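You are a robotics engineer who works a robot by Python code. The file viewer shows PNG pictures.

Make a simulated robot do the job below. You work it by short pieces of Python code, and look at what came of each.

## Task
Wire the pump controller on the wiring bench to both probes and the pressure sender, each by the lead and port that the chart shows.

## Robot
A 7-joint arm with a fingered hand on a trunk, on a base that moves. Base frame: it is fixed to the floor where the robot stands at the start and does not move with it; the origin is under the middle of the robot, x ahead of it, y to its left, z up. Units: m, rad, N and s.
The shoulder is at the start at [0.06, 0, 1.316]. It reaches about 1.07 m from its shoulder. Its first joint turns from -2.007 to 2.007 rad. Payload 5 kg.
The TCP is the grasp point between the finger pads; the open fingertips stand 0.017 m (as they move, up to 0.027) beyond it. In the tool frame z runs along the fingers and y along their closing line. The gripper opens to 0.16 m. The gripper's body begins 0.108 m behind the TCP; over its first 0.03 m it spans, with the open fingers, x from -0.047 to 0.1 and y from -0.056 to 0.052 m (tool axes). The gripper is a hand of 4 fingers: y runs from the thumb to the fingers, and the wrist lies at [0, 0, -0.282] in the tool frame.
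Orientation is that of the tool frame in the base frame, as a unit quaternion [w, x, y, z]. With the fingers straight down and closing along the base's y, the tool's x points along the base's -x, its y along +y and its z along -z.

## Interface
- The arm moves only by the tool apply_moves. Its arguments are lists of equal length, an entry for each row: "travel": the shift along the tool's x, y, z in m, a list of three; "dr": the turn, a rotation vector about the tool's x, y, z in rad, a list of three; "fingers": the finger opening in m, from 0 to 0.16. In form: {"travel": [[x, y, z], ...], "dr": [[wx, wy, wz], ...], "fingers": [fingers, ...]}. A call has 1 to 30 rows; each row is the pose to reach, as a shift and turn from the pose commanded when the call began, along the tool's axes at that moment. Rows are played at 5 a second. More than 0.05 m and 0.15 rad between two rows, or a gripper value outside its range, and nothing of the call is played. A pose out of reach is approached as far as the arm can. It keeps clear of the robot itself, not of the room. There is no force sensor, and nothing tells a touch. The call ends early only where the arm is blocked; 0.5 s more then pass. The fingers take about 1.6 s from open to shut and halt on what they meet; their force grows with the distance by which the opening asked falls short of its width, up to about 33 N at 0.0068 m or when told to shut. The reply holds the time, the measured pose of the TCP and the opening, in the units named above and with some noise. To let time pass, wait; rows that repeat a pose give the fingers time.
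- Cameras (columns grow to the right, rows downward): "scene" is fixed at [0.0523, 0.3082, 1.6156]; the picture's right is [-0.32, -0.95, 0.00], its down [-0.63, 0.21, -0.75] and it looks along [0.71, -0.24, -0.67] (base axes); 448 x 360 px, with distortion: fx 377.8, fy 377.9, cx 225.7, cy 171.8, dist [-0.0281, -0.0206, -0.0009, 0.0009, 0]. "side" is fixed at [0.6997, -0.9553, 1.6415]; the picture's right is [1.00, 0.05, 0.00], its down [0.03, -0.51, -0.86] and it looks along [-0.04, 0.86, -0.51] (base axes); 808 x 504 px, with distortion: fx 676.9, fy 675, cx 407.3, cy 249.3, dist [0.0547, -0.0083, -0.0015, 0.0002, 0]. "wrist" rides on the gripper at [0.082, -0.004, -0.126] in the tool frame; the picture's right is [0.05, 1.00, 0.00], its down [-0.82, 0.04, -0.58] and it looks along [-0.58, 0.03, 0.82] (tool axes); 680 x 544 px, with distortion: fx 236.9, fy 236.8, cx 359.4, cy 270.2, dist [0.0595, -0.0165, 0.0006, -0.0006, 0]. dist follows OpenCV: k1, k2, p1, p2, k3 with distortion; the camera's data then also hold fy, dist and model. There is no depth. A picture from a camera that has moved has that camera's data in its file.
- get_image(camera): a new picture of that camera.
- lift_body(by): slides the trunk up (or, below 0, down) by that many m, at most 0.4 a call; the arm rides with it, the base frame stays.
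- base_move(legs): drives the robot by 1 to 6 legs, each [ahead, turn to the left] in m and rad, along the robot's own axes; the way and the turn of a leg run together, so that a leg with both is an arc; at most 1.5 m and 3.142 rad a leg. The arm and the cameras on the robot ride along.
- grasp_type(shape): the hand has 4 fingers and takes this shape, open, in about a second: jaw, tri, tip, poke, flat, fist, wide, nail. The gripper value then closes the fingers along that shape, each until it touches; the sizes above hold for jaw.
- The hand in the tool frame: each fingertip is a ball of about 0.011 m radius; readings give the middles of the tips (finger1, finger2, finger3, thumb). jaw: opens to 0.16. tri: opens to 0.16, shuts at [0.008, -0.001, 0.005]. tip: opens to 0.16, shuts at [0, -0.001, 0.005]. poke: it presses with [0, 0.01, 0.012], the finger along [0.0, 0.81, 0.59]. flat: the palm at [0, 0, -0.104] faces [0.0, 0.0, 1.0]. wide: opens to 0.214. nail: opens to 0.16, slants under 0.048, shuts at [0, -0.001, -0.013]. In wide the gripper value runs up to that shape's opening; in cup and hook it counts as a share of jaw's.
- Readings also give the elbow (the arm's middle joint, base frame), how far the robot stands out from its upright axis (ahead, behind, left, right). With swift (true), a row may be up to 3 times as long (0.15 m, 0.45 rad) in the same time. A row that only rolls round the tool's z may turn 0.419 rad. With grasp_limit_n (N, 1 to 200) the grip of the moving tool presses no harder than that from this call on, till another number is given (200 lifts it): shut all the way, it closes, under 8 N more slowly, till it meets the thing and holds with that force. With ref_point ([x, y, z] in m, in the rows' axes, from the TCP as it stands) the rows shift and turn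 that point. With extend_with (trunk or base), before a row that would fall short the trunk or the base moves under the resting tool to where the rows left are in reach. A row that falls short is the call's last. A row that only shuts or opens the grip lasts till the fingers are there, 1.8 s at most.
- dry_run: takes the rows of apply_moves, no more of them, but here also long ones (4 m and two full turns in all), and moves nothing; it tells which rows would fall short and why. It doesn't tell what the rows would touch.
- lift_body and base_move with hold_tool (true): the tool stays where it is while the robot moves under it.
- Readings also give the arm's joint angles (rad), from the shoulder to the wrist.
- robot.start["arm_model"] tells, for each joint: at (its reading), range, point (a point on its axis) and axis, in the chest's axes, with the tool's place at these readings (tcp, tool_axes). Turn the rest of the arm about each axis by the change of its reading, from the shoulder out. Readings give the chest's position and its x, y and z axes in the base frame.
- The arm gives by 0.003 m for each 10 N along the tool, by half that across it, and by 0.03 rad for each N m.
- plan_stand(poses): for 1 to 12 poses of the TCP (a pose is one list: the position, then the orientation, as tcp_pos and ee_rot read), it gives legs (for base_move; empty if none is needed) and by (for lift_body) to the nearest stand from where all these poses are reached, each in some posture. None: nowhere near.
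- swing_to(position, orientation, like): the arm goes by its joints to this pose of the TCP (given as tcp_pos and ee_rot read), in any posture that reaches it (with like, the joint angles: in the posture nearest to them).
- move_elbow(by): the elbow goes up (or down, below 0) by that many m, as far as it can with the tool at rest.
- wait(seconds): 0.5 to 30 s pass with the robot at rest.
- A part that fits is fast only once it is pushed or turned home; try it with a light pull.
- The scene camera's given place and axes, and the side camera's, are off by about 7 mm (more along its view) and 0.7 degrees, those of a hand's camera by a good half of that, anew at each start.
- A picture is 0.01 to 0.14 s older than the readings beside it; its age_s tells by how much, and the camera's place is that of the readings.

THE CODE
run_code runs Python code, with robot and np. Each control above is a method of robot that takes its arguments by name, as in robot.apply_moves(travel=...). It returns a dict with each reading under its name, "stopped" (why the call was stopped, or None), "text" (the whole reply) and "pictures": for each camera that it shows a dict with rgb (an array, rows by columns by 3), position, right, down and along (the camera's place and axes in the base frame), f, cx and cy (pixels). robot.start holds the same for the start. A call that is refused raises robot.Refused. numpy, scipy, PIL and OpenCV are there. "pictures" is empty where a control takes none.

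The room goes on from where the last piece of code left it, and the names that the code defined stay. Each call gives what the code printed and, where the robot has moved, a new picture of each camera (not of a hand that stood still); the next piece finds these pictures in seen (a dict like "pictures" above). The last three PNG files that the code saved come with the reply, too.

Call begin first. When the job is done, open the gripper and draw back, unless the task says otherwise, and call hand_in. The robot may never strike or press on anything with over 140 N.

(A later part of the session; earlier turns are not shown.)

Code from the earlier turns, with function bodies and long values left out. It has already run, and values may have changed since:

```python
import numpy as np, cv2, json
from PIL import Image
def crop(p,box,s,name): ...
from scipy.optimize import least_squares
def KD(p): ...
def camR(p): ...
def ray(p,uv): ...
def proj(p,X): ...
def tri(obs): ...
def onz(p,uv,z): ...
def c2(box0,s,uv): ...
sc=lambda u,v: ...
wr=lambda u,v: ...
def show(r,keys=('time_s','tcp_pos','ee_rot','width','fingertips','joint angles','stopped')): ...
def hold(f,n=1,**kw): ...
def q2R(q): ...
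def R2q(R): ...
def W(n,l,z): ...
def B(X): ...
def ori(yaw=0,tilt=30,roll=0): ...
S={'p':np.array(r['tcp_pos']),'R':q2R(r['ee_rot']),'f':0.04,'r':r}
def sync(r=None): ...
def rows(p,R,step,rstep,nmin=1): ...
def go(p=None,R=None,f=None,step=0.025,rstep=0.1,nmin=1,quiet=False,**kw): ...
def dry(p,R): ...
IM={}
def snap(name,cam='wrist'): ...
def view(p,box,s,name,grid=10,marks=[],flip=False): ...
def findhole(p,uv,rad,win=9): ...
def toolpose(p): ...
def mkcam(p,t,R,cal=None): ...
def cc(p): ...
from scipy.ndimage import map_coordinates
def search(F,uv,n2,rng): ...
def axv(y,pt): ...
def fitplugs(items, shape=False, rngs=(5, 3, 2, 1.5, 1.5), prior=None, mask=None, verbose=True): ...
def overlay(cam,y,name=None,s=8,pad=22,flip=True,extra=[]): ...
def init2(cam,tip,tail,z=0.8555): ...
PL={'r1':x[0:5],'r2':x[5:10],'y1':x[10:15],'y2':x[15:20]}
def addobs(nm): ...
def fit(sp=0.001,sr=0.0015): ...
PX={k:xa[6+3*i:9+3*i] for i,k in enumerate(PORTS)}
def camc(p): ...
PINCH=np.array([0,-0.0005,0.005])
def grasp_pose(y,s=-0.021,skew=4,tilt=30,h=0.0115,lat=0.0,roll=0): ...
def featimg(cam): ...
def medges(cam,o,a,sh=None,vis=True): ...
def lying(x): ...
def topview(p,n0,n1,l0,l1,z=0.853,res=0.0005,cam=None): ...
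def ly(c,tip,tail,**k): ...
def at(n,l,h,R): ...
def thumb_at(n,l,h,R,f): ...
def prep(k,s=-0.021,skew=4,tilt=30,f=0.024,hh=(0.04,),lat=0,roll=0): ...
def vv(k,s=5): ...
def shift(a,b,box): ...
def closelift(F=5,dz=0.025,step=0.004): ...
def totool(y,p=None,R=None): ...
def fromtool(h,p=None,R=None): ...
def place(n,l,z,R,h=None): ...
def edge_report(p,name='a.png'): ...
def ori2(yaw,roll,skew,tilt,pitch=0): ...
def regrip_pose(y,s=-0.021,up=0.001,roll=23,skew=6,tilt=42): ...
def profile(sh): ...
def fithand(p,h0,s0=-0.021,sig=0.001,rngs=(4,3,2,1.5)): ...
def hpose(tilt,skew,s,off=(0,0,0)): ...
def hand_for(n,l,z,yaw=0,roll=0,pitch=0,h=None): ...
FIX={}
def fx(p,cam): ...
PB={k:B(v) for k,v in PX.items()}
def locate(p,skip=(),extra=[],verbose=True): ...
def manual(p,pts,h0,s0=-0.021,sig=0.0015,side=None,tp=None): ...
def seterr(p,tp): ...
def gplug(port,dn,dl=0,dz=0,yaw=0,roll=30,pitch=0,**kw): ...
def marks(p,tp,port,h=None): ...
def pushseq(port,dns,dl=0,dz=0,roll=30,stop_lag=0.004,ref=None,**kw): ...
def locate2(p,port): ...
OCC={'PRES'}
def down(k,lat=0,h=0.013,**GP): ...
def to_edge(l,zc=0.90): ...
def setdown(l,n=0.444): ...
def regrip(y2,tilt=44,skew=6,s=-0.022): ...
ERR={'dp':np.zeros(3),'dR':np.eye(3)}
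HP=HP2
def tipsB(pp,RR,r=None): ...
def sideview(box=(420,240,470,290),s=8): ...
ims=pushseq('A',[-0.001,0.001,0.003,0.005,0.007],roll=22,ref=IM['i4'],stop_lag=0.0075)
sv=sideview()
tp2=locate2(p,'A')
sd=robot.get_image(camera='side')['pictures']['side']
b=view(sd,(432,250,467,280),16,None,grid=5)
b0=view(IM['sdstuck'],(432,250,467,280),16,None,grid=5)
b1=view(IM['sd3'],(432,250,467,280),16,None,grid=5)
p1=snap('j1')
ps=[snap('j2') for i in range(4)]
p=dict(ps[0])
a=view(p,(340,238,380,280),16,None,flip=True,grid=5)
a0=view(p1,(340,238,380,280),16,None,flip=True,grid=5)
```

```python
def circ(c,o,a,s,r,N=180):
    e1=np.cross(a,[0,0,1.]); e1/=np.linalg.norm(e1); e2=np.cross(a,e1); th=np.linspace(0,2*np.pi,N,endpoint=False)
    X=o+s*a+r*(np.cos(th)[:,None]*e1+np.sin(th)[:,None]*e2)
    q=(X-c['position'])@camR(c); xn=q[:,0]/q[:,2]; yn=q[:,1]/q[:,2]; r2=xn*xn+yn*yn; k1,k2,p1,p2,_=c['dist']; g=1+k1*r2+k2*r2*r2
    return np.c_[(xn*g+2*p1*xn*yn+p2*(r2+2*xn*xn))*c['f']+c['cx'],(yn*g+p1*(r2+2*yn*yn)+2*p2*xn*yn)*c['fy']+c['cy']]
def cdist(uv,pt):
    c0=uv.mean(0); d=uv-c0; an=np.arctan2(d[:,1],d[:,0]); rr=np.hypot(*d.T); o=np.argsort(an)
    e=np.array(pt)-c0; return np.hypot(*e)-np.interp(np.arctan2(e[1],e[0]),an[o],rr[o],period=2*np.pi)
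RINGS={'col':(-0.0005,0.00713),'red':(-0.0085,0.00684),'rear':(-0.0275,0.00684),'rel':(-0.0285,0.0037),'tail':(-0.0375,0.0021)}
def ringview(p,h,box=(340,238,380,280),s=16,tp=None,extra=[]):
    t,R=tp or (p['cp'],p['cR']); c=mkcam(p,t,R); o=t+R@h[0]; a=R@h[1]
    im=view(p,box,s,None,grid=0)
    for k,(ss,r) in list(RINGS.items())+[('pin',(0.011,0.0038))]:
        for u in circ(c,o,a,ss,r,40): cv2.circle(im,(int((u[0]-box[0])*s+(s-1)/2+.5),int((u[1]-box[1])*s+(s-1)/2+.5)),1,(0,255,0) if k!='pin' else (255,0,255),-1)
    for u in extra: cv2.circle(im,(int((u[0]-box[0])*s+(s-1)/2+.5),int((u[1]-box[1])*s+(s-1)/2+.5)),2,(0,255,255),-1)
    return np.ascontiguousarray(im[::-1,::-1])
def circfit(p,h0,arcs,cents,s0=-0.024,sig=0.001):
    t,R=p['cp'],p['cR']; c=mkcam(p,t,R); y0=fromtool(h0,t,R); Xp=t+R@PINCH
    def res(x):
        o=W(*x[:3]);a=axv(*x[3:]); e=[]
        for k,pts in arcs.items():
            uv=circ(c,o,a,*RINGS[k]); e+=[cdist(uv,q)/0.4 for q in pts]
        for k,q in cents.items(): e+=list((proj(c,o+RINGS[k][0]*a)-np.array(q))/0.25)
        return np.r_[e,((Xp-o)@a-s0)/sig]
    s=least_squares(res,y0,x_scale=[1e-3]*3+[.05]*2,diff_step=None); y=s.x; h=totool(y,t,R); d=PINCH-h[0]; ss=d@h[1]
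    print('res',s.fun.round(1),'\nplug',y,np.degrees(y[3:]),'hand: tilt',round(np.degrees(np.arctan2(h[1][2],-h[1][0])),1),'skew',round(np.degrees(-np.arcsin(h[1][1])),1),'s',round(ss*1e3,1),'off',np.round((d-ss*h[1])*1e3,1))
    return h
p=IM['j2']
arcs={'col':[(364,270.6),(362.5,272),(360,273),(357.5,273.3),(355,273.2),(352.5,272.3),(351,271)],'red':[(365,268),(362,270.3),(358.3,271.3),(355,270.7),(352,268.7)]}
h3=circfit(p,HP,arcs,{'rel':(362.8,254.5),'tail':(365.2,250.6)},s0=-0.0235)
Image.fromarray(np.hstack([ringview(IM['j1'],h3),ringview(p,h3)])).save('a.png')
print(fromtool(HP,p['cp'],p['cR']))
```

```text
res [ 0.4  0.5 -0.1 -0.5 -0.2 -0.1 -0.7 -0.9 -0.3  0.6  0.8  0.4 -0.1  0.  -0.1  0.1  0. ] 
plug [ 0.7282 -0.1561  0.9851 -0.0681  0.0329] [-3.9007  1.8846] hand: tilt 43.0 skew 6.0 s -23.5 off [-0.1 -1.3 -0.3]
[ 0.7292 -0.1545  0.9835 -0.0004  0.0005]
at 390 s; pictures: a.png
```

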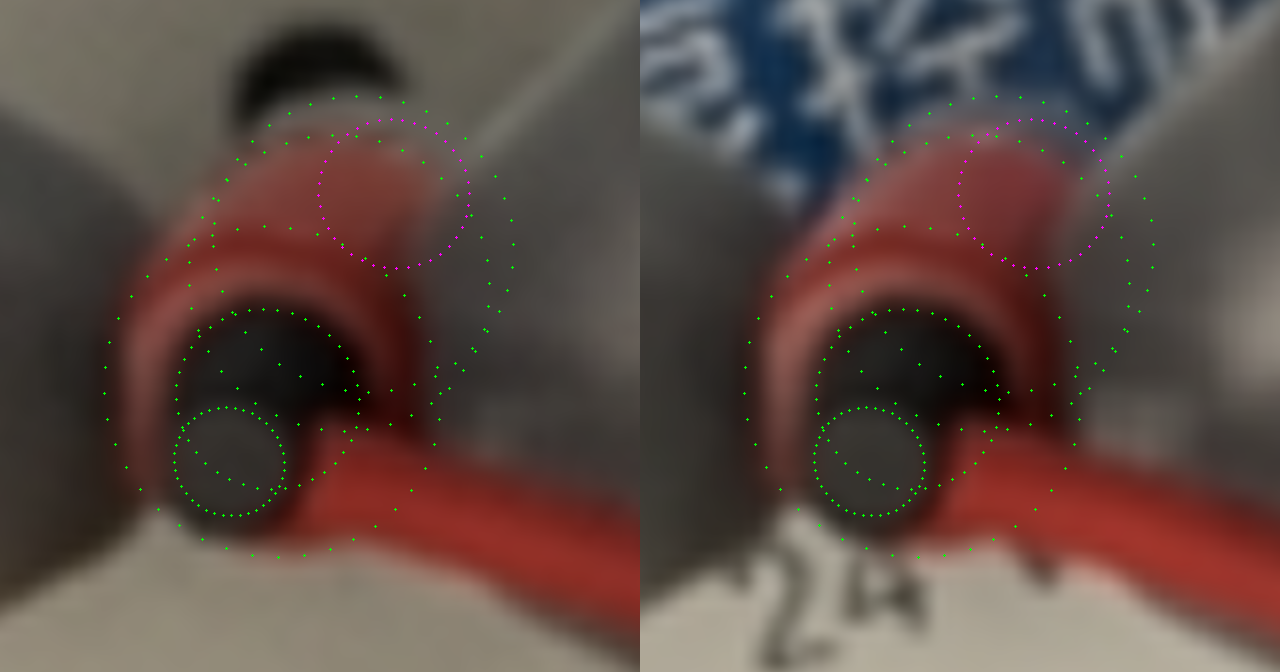

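```python
HP=h3
print(tipsB(*hand_for(*PB['A'],0,22)))
r=gplug('A',-0.022,0,-0.012,roll=22,step=0.01)
r=gplug('A',-0.016,0,-0.012,roll=22,step=0.004)
p=snap('i3'); tp=locate(p,skip=OCC); seterr(p,tp); print(fromtool(HP,*tp)[:3]-PB['A'],shift(IM['j1'],p,(350,240,373,262)))
a0=ringview(p,HP,box=(340,243,380,290),s=13,tp=tp,extra=[marks(p,tp,'A')[0]])
r=gplug('A',-0.016,0,-0.005,roll=22,step=0.004)
p=snap('i4'); tp2=locate2(p,'A'); print(fromtool(HP,*tp2)[:3]-PB['A'])
c=mkcam(p,*tp2)
a1=ringview(p,HP,box=(340,243,380,290),s=13,tp=tp2,extra=list(circ(c,PX['A'],W(1,0,0),0,0.0043,24)))
Image.fromarray(np.hstack([a0,a1])).save('a.png')
```

```text
[[ 0.7045 -0.0528  0.915 ]
 [ 0.7355 -0.1324  0.905 ]
 [ 0.7474 -0.0641  0.9558]
 [ 0.7358 -0.161   0.8944]]
t 392.5 tcpB [ 0.7119 -0.1474  0.8901] err mm [ 1.6 -0.3 -1.6] rot err [ 0.003  0.001 -0.004] w 0.0091 q [0.01, 1.056, 0.094, 1.88, -0.274, -0.745, -0.833]
t 393.2 tcpB [ 0.7171 -0.1486  0.8912] err mm [ 0.8 -1.5 -0.5] rot err [ 0.003  0.001 -0.004] w 0.0091 q [0.012, 1.059, 0.094, 1.862, -0.286, -0.733, -0.827]
locate [('TANK', array([498.3, 234.8])), ('A', array([360.6, 281.8])), ('C', array([168.4, 349.1]))] d mm [ 0.1481 -1.5385 -1.0294] rot [ 0.0023  0.0005 -0.0035] res [-0.3 -0.5  0.4  1.  -0.3 -0.5]
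[-0.0161 -0.0013 -0.0122] [-0.0626  0.114 ]
t 394.2 tcpB [ 0.7176 -0.1487  0.8982] err mm [ 1.1 -2.9 -0.7] rot err [-0.001  0.    -0.003] w 0.0091 q [0.005, 1.04, 0.093, 1.873, -0.291, -0.717, -0.831]
[-0.0164 -0.0001 -0.0052]
at 394 s; pictures: scene, wrist, side, a.png
```

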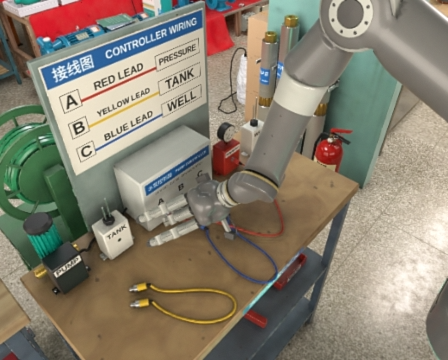

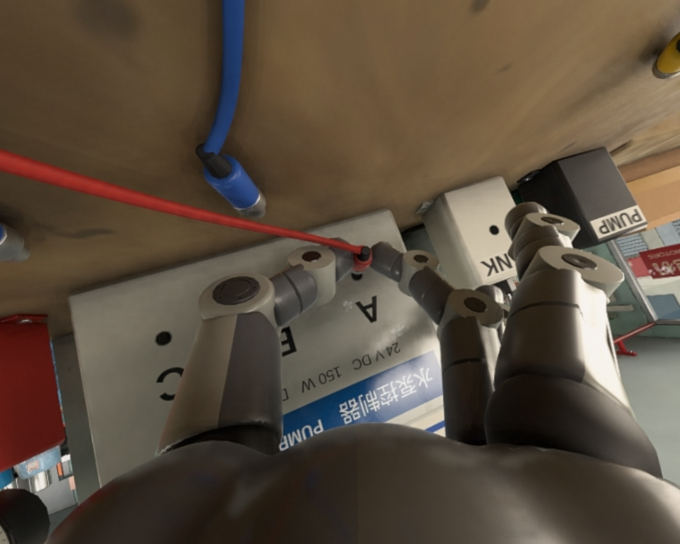

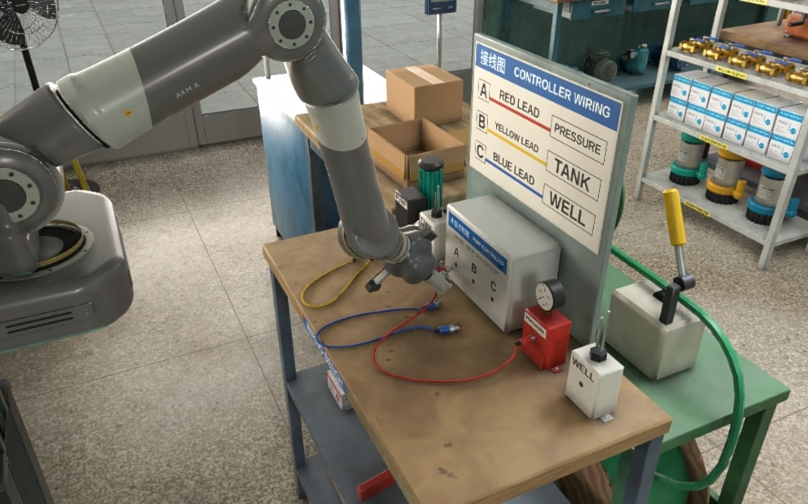

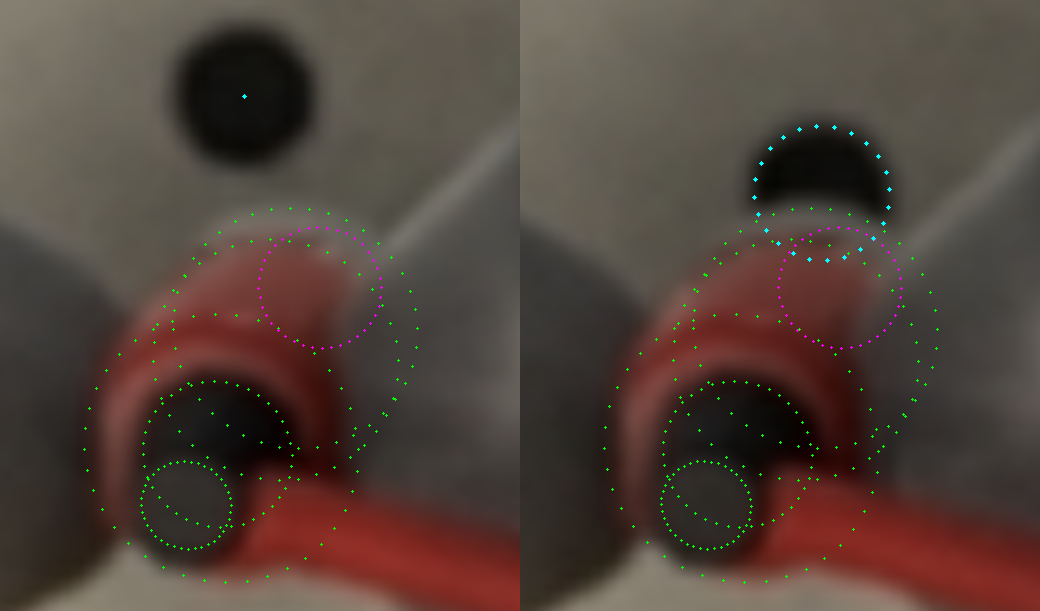

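```python
r=gplug('A',-0.015,0,-0.0002,roll=22,step=0.003); IM['i4']=snap('i4')
ims=pushseq('A',[-0.011,-0.008,-0.005,-0.002,0.001],dz=-0.0002,roll=22,ref=IM['i4'],stop_lag=0.0055)
sv=sideview((432,250,467,280),16)
Image.fromarray(np.hstack([cv2.resize(i,(250,275)) for i in ims]+[cv2.resize(sv,(320,275))])).save('a.png')
```

```text
t 394.9 tcpB [ 0.7174 -0.1463  0.903 ] err mm [ 0.  -0.4 -0.7] rot err [-0.     0.002 -0.002] w 0.0091 q [0.007, 1.028, 0.094, 1.876, -0.298, -0.709, -0.827]
cmd -11.0 shoulder mm [-11.3   0.2   0.1] ang [0. 0.] meas err [ 0.   0.2 -0.6] w 0.0091 inhand px [0. 0.]
cmd -8.0 shoulder mm [-8.2 -0.2  0.5] ang [-0.  0.] meas err [-0.6 -0.5 -0.8] w 0.0091 inhand px [0.  0.2]
cmd -5.0 shoulder mm [-6.1 -0.3  0.3] ang [-0.  0.] meas err [-0.8 -1.5 -1.3] w 0.0091 inhand px [0.1 0.1]
cmd -2.0 shoulder mm [-3.7 -0.2 -0.2] ang [-0.  0.] meas err [-1.3 -0.9 -0. ] w 0.0091 inhand px [ 0.1 -0.1]
cmd 1.0 shoulder mm [-2.  -0.4 -0. ] ang [-0.  0.] meas err [-2.9 -2.  -0.1] w 0.0092 inhand px [ 0.  -0.1]
at 399 s; pictures: scene, wrist, side, a.png
```

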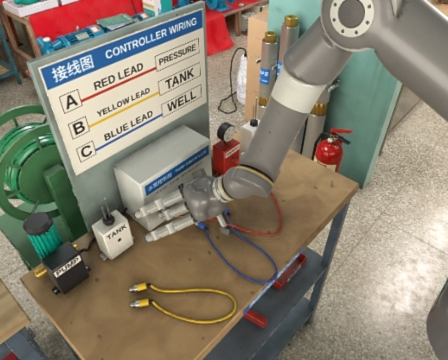

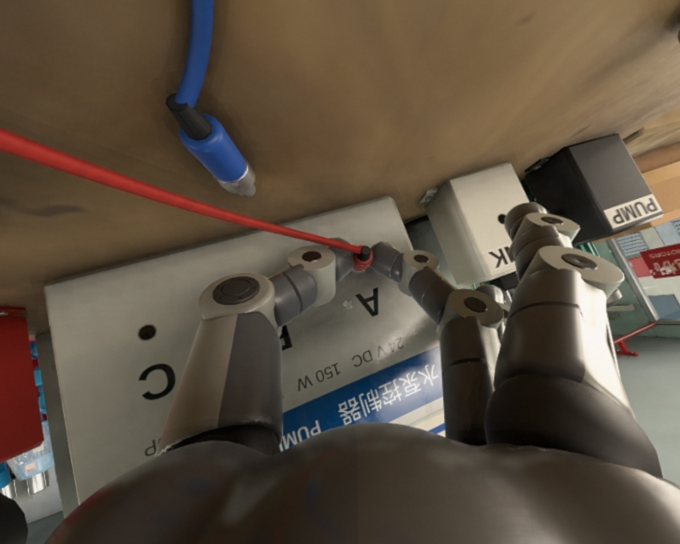

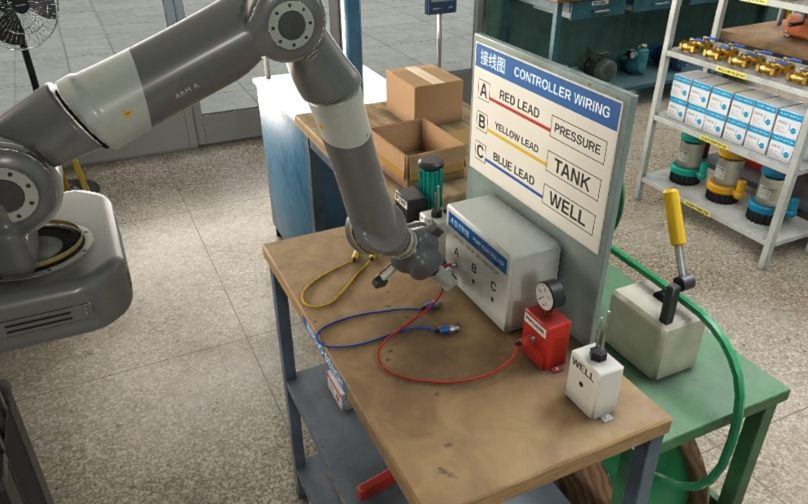

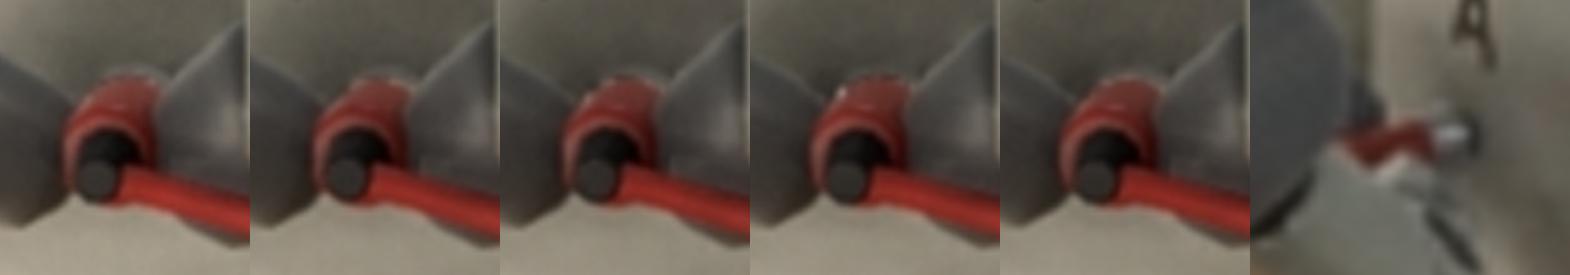

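```python
ims=pushseq('A',[0.003,0.005,0.007,0.009,0.011,0.013],dz=-0.0002,roll=22,ref=IM['i4'],stop_lag=0.0075)
sv=sideview((432,250,467,280),16)
Image.fromarray(np.hstack([cv2.resize(i,(250,275)) for i in ims]+[cv2.resize(sv,(320,275))])).save('a.png')
```

```text
cmd 3.0 shoulder mm [-1.  -0.5  0.1] ang [-0.  0.] meas err [-4.7 -2.3 -0.2] w 0.0092 inhand px [ 0.1 -0.1]
cmd 5.0 shoulder mm [-0.  -0.7  0.3] ang [-0.1  0. ] meas err [-5.5 -1.2 -0.8] w 0.0092 inhand px [ 0.1 -0. ]
cmd 7.0 shoulder mm [ 3.6 -0.4 -0. ] ang [-0.  0.] meas err [-4.4 -2.4 -0.2] w 0.0092 inhand px [ 0.1 -0.1]
cmd 9.0 shoulder mm [ 4.1 -0.6 -0.1] ang [-0.1  0. ] meas err [-6.3 -2.3 -0.2] w 0.0092 inhand px [ 0.3 -0.1]
cmd 11.0 shoulder mm [ 4.7 -0.7 -0.2] ang [-0.1 -0. ] meas err [-8.  -2.2 -0.3] w 0.0093 inhand px [ 0.3 -0.2]
cmd 13.0 shoulder mm [ 5.4 -0.8 -0.4] ang [-0.1 -0. ] meas err [-9.4 -1.2 -1.5] w 0.0092 inhand px [ 0.8 -0.3]
at 402 s; pictures: scene, wrist, side, a.png
```

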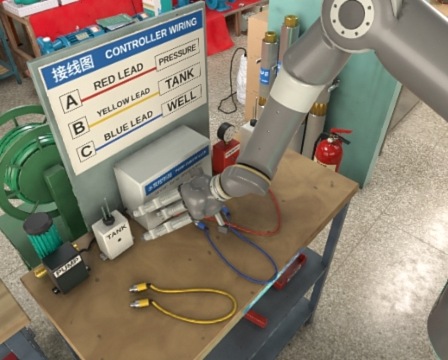

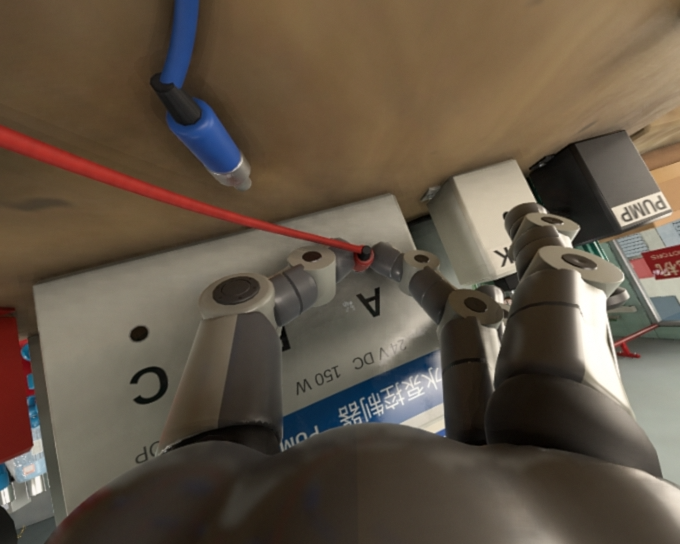

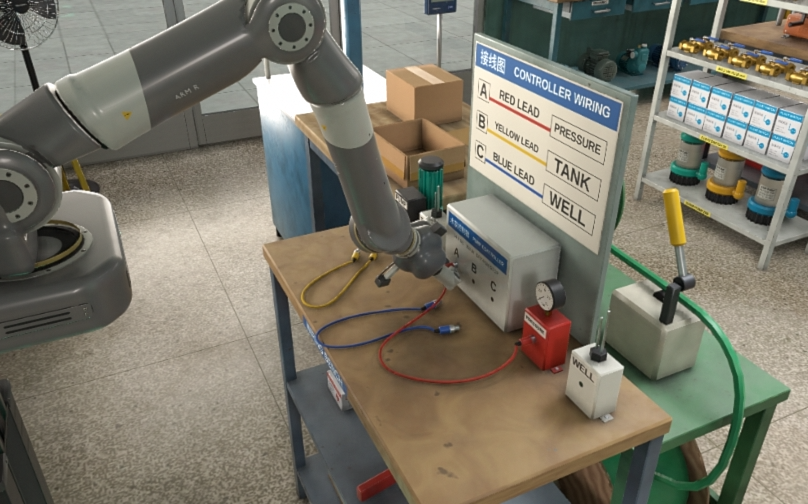

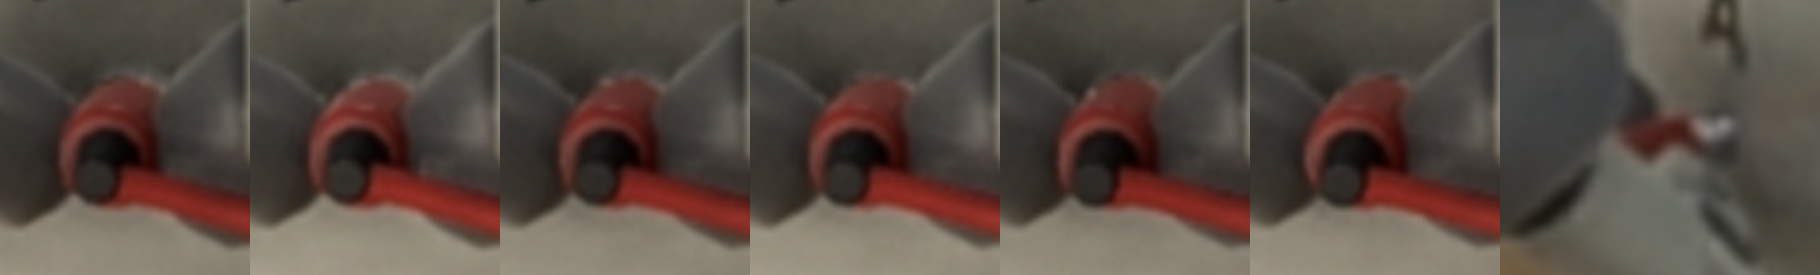

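```python
ims=pushseq('A',[0.006,0.002],dz=-0.0002,roll=22,ref=IM['i4'],stop_lag=0.02)
r=go(f=0.026,nmin=4)
r=go(S['p']+W(-0.02,0,0.035),step=0.008)
OCC.add('A')
p=snap('chk'); tp=locate(p,skip=OCC); c=mkcam(p,*tp); c['rgb']=p['rgb']
y=fitplugs([([c],np.r_[PB['A'],0,0])],prior=lambda x:np.r_[np.repeat((x[1]-PB['A'][1])/0.0005,3),np.repeat((x[2]-PB['A'][2])/0.0005,3)],rngs=(4,3,2,1.5)); print((y[:3]-PB['A'])*1e3,np.degrees(y[3:]))
overlay(c,y,'a.png');
```

```text
cmd 6.0 shoulder mm [ 3.7 -0.3 -0.1] ang [-0.  0.] meas err [-2.8 -2.5 -0.4] w 0.0092 inhand px [ 0.5 -0.2]
cmd 2.0 shoulder mm [ 2.6 -0.   0.1] ang [0. 0.] meas err [ 0.7 -2.5 -0.1] w 0.0089 inhand px [ 0.2 -0.2]
t 404.9 tcpB [ 0.7354 -0.1457  0.9034] err mm [ 1.   0.2 -0.3] rot err [ 0.002 -0.002  0.001] w 0.0265 q [0.01, 1.044, 0.098, 1.82, -0.337, -0.665, -0.812]
t 406.6 tcpB [ 0.7151 -0.146   0.9383] err mm [ 0.7 -0.1 -0.4] rot err [-0.     0.002 -0.002] w 0.0265 q [0.01, 0.939, 0.099, 1.929, -0.325, -0.67, -0.812]
locate [('TANK', array([474.3, 190.7])), ('B', array([254.5, 253.3])), ('C', array([150.8, 281.4]))] d mm [ 0.2466 -1.4454  0.0878] rot [-0.0001 -0.0002 -0.0014] res [ 0.   0.3 -0.3 -0.7  0.1  0.4]
median res px 0.27 n 114
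[ 1.5721  0.134  -0.0492] [-0.4812  0.9059]
at 407 s; pictures: scene, wrist, side, a.png
```

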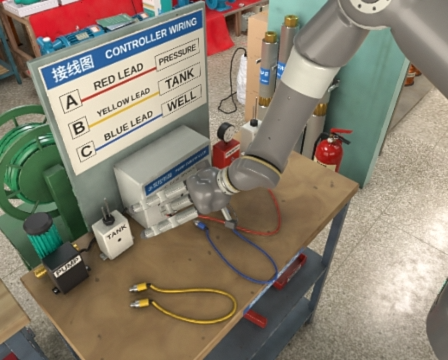

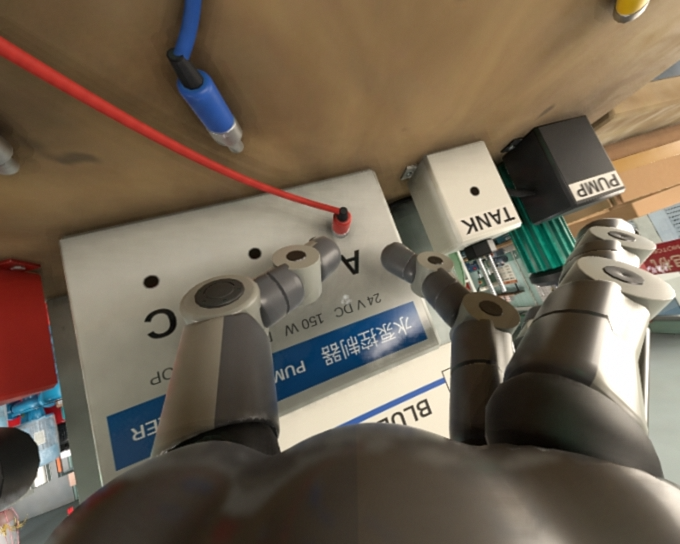

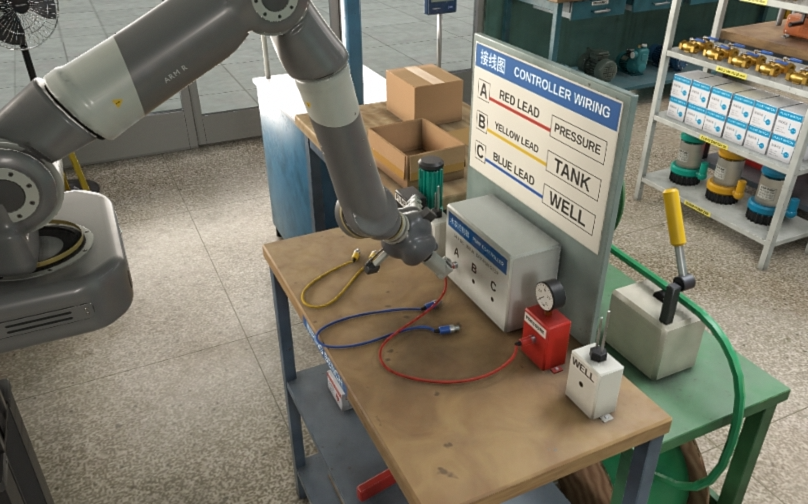

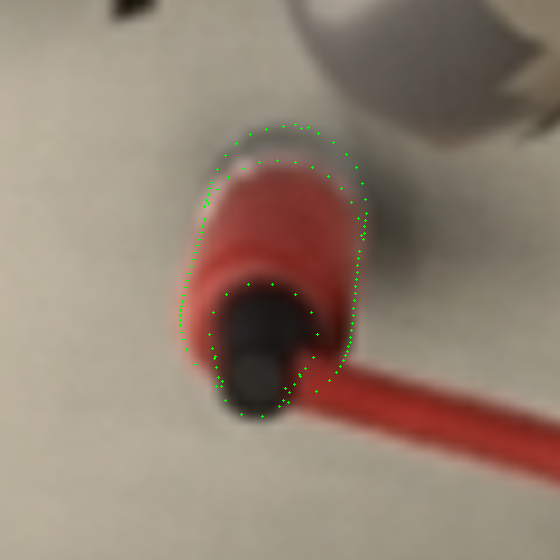

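```python
ERR['dp']=np.zeros(3);ERR['dR']=np.eye(3)
r=go(S['p']+W(-0.06,0,0.04),step=0.02)
r=go(W(0.64,-0.22,1.0),ori(0,0),step=0.02,rstep=0.08)
p=snap('sv'); 
Image.fromarray(topview(p,0.40,0.80,-0.65,0.15,res=0.0006)).save('a.png')
```

```text
t 407.9 tcpB [ 0.6548 -0.1465  0.9769] err mm [ 0.4 -0.6 -1.8] rot err [-0.     0.002 -0.002] w 0.0265 q [0.002, 0.787, 0.094, 2.152, -0.25, -0.75, -0.831]
t 410.6 tcpB [ 0.639  -0.2205  1.0014] err mm [-1.  -0.5  1.4] rot err [-0.001  0.002 -0.003] w 0.0265 q [0.305, 0.866, 0.576, 1.607, -0.852, 0.991, -1.337]
at 411 s; pictures: scene, wrist, side, a.png
```

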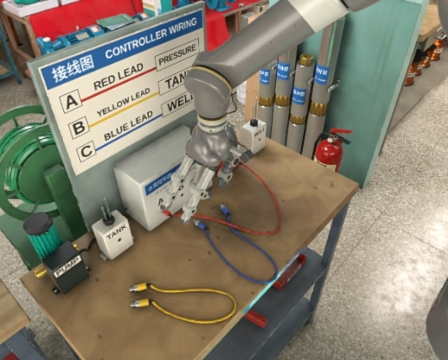

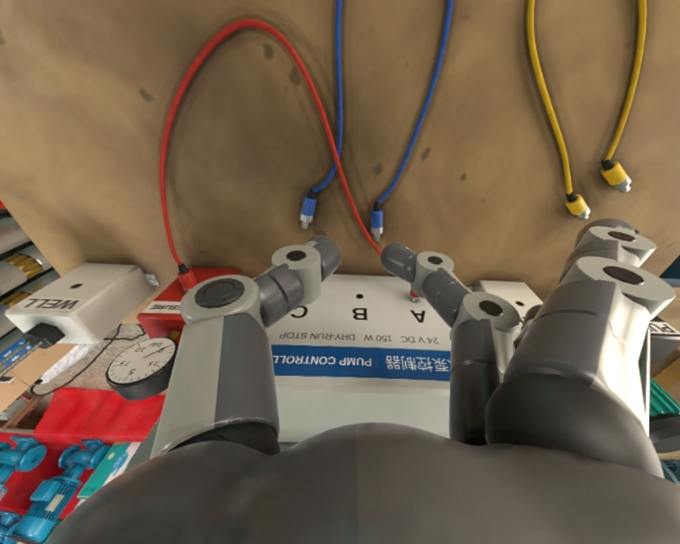

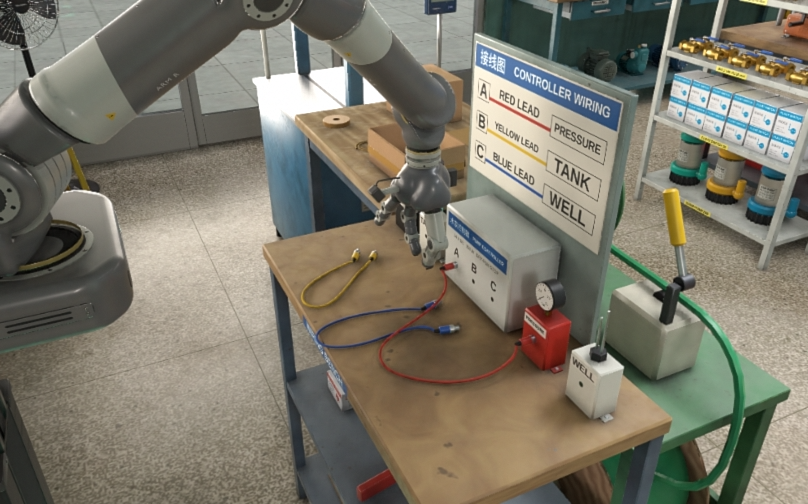

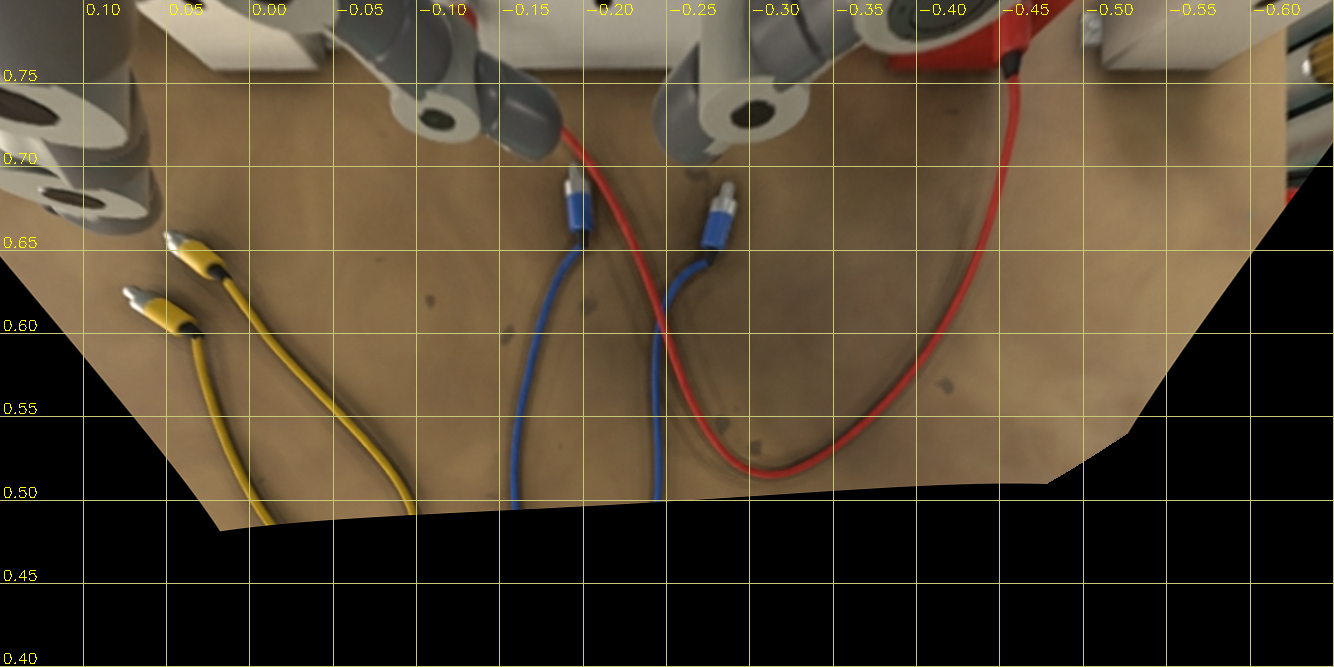

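```python
p=IM['sv']; c=camc(p); sd=robot.get_image(camera='side')['pictures']['side']
def redness(im): im=im.astype(np.float32); return (im[...,0]-im[...,1]*1.0)/(im[...,0]+im[...,1]+20)
Rw=redness(p['rgb']); Rs_=cv2.GaussianBlur(redness(sd['rgb']),(0,0),0.7)
for v in range(60,250,15):
    seg=Rw[v,285:385]; u=285+np.argmax(cv2.GaussianBlur(seg[None],(0,0),2)[0])
    d=ray(c,(u,v)); d=d[1] if isinstance(d,tuple) else d
    best=[]
    for z in np.arange(0.852,0.91,0.001):
        X=c['position']+d*(z-c['position'][2])/d[2]; uv=proj(FIX['side'],X); best.append((map_coordinates(Rs_,[[uv[1]],[uv[0]]],order=1)[0],z,X))
    b=max(best,key=lambda t:t[0]); print(u,v,round(b[0],2),B(b[2]))
PL['b1']=ly(c,(376,240),(378,203)); PL['b2']=ly(c,(305,229),(313,190)); print(PL['b1'],PL['b2'])
view(sd,(370,250,490,360),7,'a.png');
```

```text
297 60 0.32 [ 0.5358 -0.2777  0.862 ]
306 75 0.33 [ 0.5447 -0.2711  0.862 ]
313 90 0.32 [ 0.5542 -0.2657  0.863 ]
319 105 0.31 [ 0.5643 -0.2611  0.863 ]
324 120 0.34 [ 0.5752 -0.257   0.863 ]
329 135 0.3 [ 0.5864 -0.2524  0.866 ]
333 150 0.31 [ 0.5988 -0.2488  0.866 ]
338 165 0.3 [ 0.6121 -0.2439  0.866 ]
343 180 0.31 [ 0.6258 -0.2385  0.868 ]
348 195 0.33 [ 0.6408 -0.2328  0.869 ]
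354 210 0.33 [ 0.6572 -0.2256  0.869 ]
361 225 0.29 [ 0.674  -0.2167  0.871 ]
370 240 0.29 [ 0.6914 -0.2048  0.874 ]
len 0.04812062162867476
median res px 0.141 n 137
len 0.04995593421408898
median res px 0.112 n 137
[ 0.6881 -0.1965  0.8571  0.0878  0.003 ] [ 0.6768 -0.2834  0.857  -0.2625 -0.0002]
at 411 s; pictures: a.png
```

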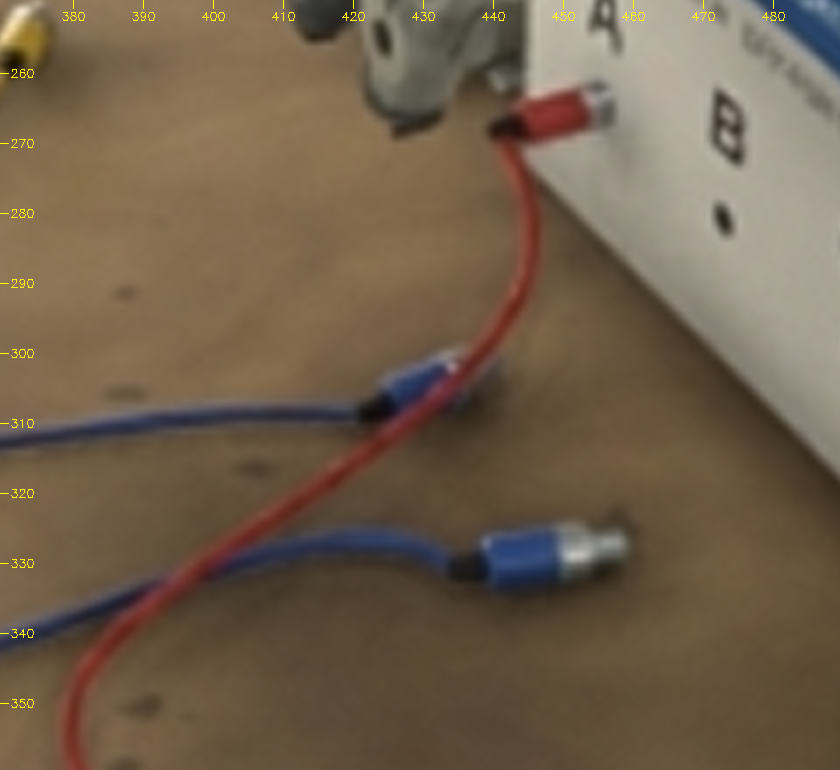

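```python
GP=dict(s=-0.012,skew=0,tilt=0,roll=1.5)
pg,Rg=grasp_pose(PL['b1'],h=0.013,lat=0,**GP); print(B(pg))
off=W(0.632,-0.187,0)-W(*B(pg+Rg@PINCH)[:2],0)
r=go(pg+off+[0,0,0.06],Rg,f=0.024,step=0.02)
r=go(pg+off+[0,0,0.025],Rg,step=0.01); p=snap('k0'); PL['b1']=fitplugs([([camc(p)],PL['b1'])],prior=lying,rngs=(4,3,2,1.5)); print(PL['b1'])
r=go(pg+off+[0,0,0.002],Rg,step=0.006); p=snap('k1')
Image.fromarray(np.hstack([view(IM[k],(270,170,450,350),3.5,None,flip=True,grid=0) for k in('k0','k1')])).save('a.png')
```

```text
[ 0.6761 -0.1972  0.868 ]
t 411.8 tcpB [ 0.6329 -0.1871  0.9276] err mm [ 1.  -0.5 -0.4] rot err [-0.004  0.003 -0.003] w 0.0255 q [0.239, 0.993, 0.545, 1.595, -0.885, 0.867, -1.299]
t 412.9 tcpB [ 0.6322 -0.1884  0.8923] err mm [ 0.2 -1.8 -0.7] rot err [-0.004  0.003 -0.001] w 0.0255 q [0.22, 1.056, 0.515, 1.573, -0.897, 0.815, -1.269]
median res px 0.1 n 129
[ 0.6875 -0.1956  0.8571  0.086   0.0042]
t 414.1 tcpB [ 0.6324 -0.1879  0.8694] err mm [ 0.4 -1.3 -0.6] rot err [-0.004  0.003 -0.001] w 0.0255 q [0.206, 1.098, 0.496, 1.553, -0.906, 0.784, -1.25]
at 414 s; pictures: scene, wrist, side, a.png
```

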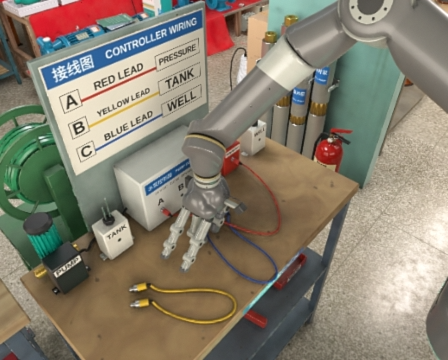

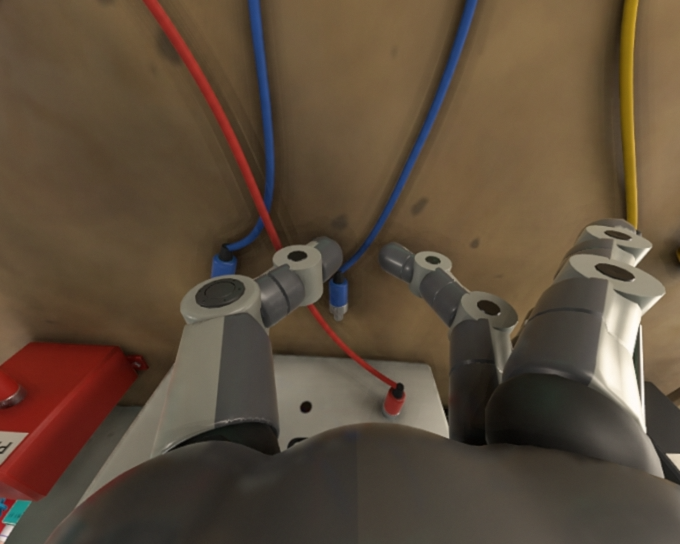

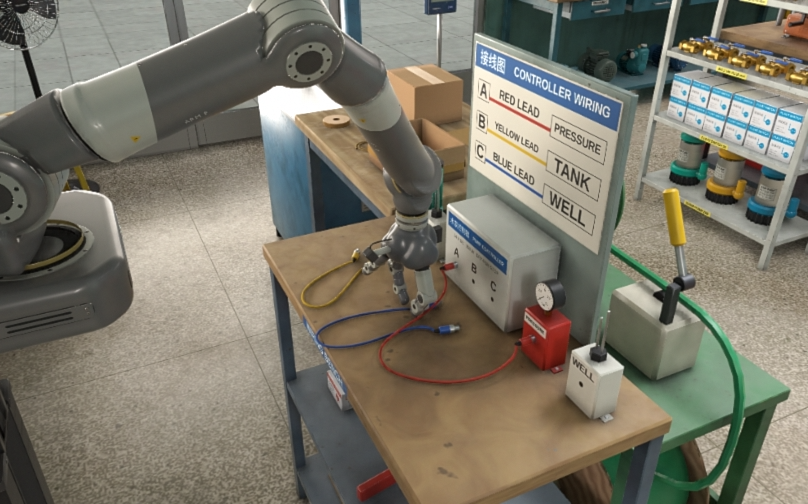

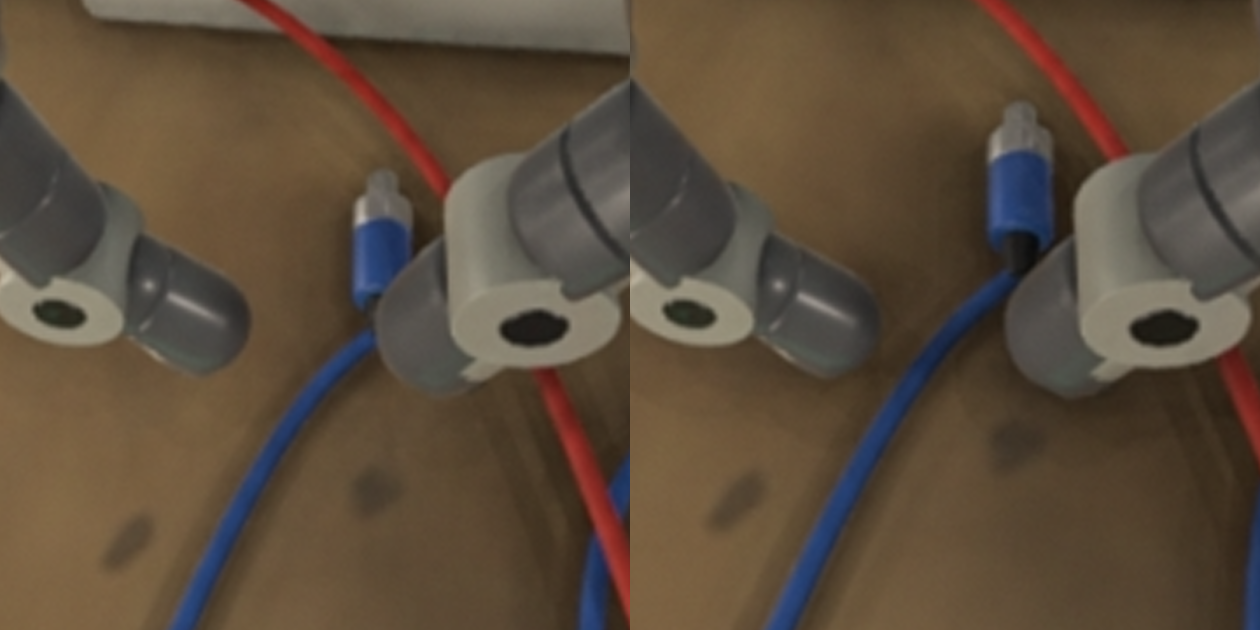

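```python
PL['b1']=fitplugs([([camc(IM['k1'])],PL['b1'])],prior=lying,rngs=(4,3,2,1.5)); print(PL['b1'])
pg,Rg=grasp_pose(PL['b1'],h=0.014,lat=0,**GP); a=axv(PL['b1'][3],0)
r=go(pg-0.028*a,Rg,step=0.005); p=snap('k0')
r=go(pg,Rg,step=0.005); p=snap('k1')
y=fitplugs([([camc(p)],PL['b1'])],prior=lying,rngs=(4,3,2,1.5)); print(y,totool(y))
Image.fromarray(np.hstack([view(IM[k],(290,190,430,330),4.5,None,flip=True,grid=0) for k in('k0','k1')])).save('a.png')
```

```text
median res px 0.177 n 129
[ 0.6875 -0.1964  0.8573  0.0963  0.0063]
t 415.4 tcpB [ 0.6484 -0.2015  0.8688] err mm [ 0.7 -1.7 -0.2] rot err [-0.002  0.003 -0.003] w 0.0254 q [0.223, 1.122, 0.501, 1.499, -0.904, 0.82, -1.318]
t 417.0 tcpB [ 0.6751 -0.1975  0.8693] err mm [-0.4 -0.3  0.3] rot err [-0.009  0.002 -0.001] w 0.025 q [0.202, 1.171, 0.504, 1.377, -0.897, 0.895, -1.388]
median res px 0.153 n 133
[ 0.688  -0.1951  0.8572  0.0993  0.0028] (array([-0.0126,  0.0005,  0.0118]), array([-1.    ,  0.0032, -0.0027]))
at 417 s; pictures: scene, wrist, side, a.png
```

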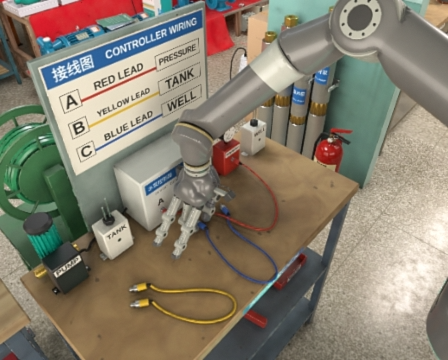

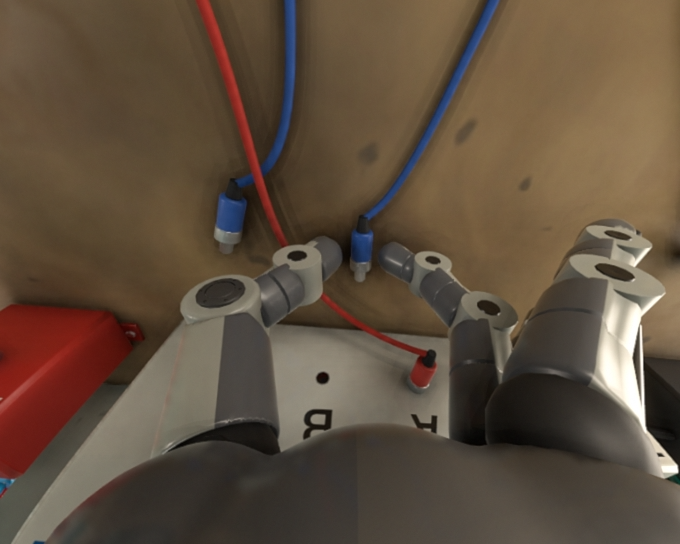

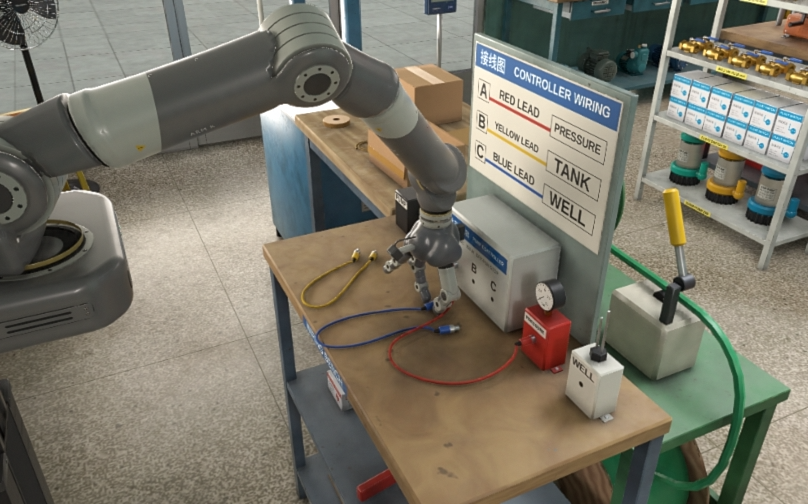

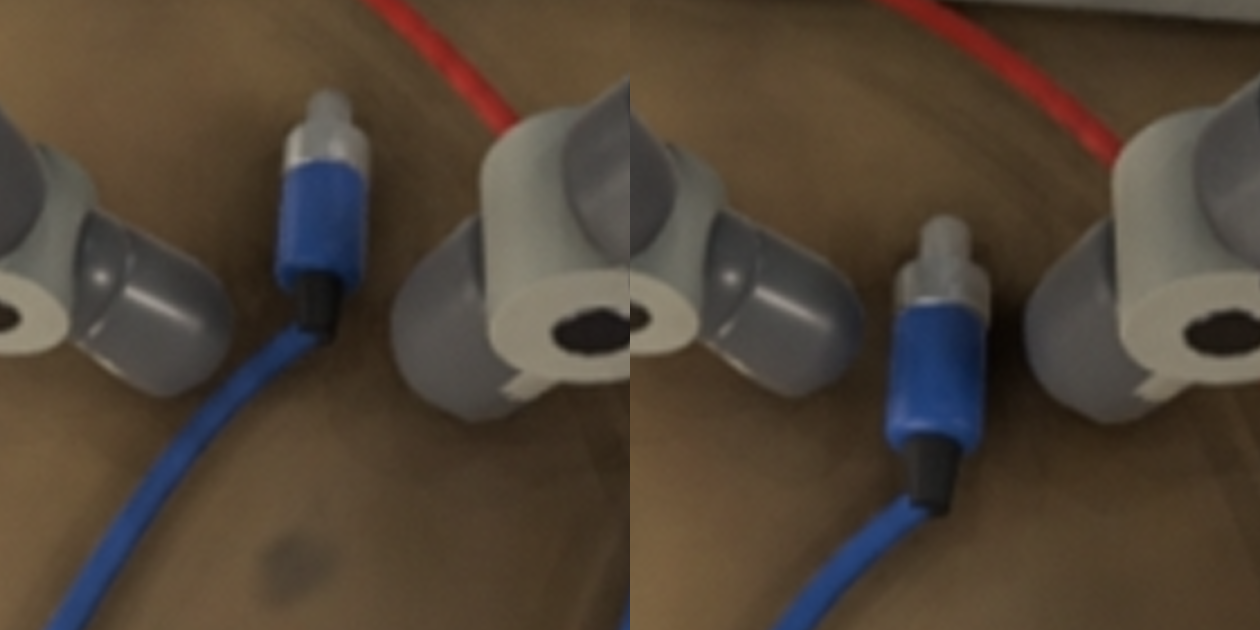

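```python
PL['b1']=y
r=go(f=0.021,nmin=2,quiet=True)
y=down('b1',lat=0,**GP); HP=totool(y); closelift(5,0.008)
HP=(np.array([HP[0][0],-0.0003,0.0111]),np.array([-1.,0.003,0.002]))
p=snap('k0')
r=go(S['p']+W(-0.04,0.015,0.008),step=0.006); p=snap('k1')
Image.fromarray(np.hstack([view(IM[k],(290,190,430,330),4.5,None,flip=True,grid=0) for k in('k0','k1')])).save('a.png')
```

```text
t 418.6 tcpB [ 0.6767 -0.198   0.8698] err mm [ 0.7 -2.1  1.8] rot err [-0.006  0.004 -0.004] w 0.0209 q [0.201, 1.171, 0.504, 1.375, -0.899, 0.895, -1.386]
median res px 0.113 n 133
[ 0.6876 -0.1974  0.857   0.0733 -0.0007] (array([-0.0114, -0.0029,  0.0109]), array([-0.9997, -0.0261, -0.    ]))
None 0.0052 [[0.0305, 0.105, -0.0014], [-0.0001, 0.0135, 0.0068], [-0.0304, 0.1056, -0.0013], [0.0001, -0.0174, 0.0041]] [ 0.0002  0.0003 -0.0002]
t 422.5 tcpB [ 0.6366 -0.181   0.8844] err mm [ 0.5 -0.   0.4] rot err [-0.004  0.003 -0.006] w 0.0045 q [0.199, 1.077, 0.503, 1.55, -0.89, 0.81, -1.276]
at 423 s; pictures: scene, wrist, side, a.png
```

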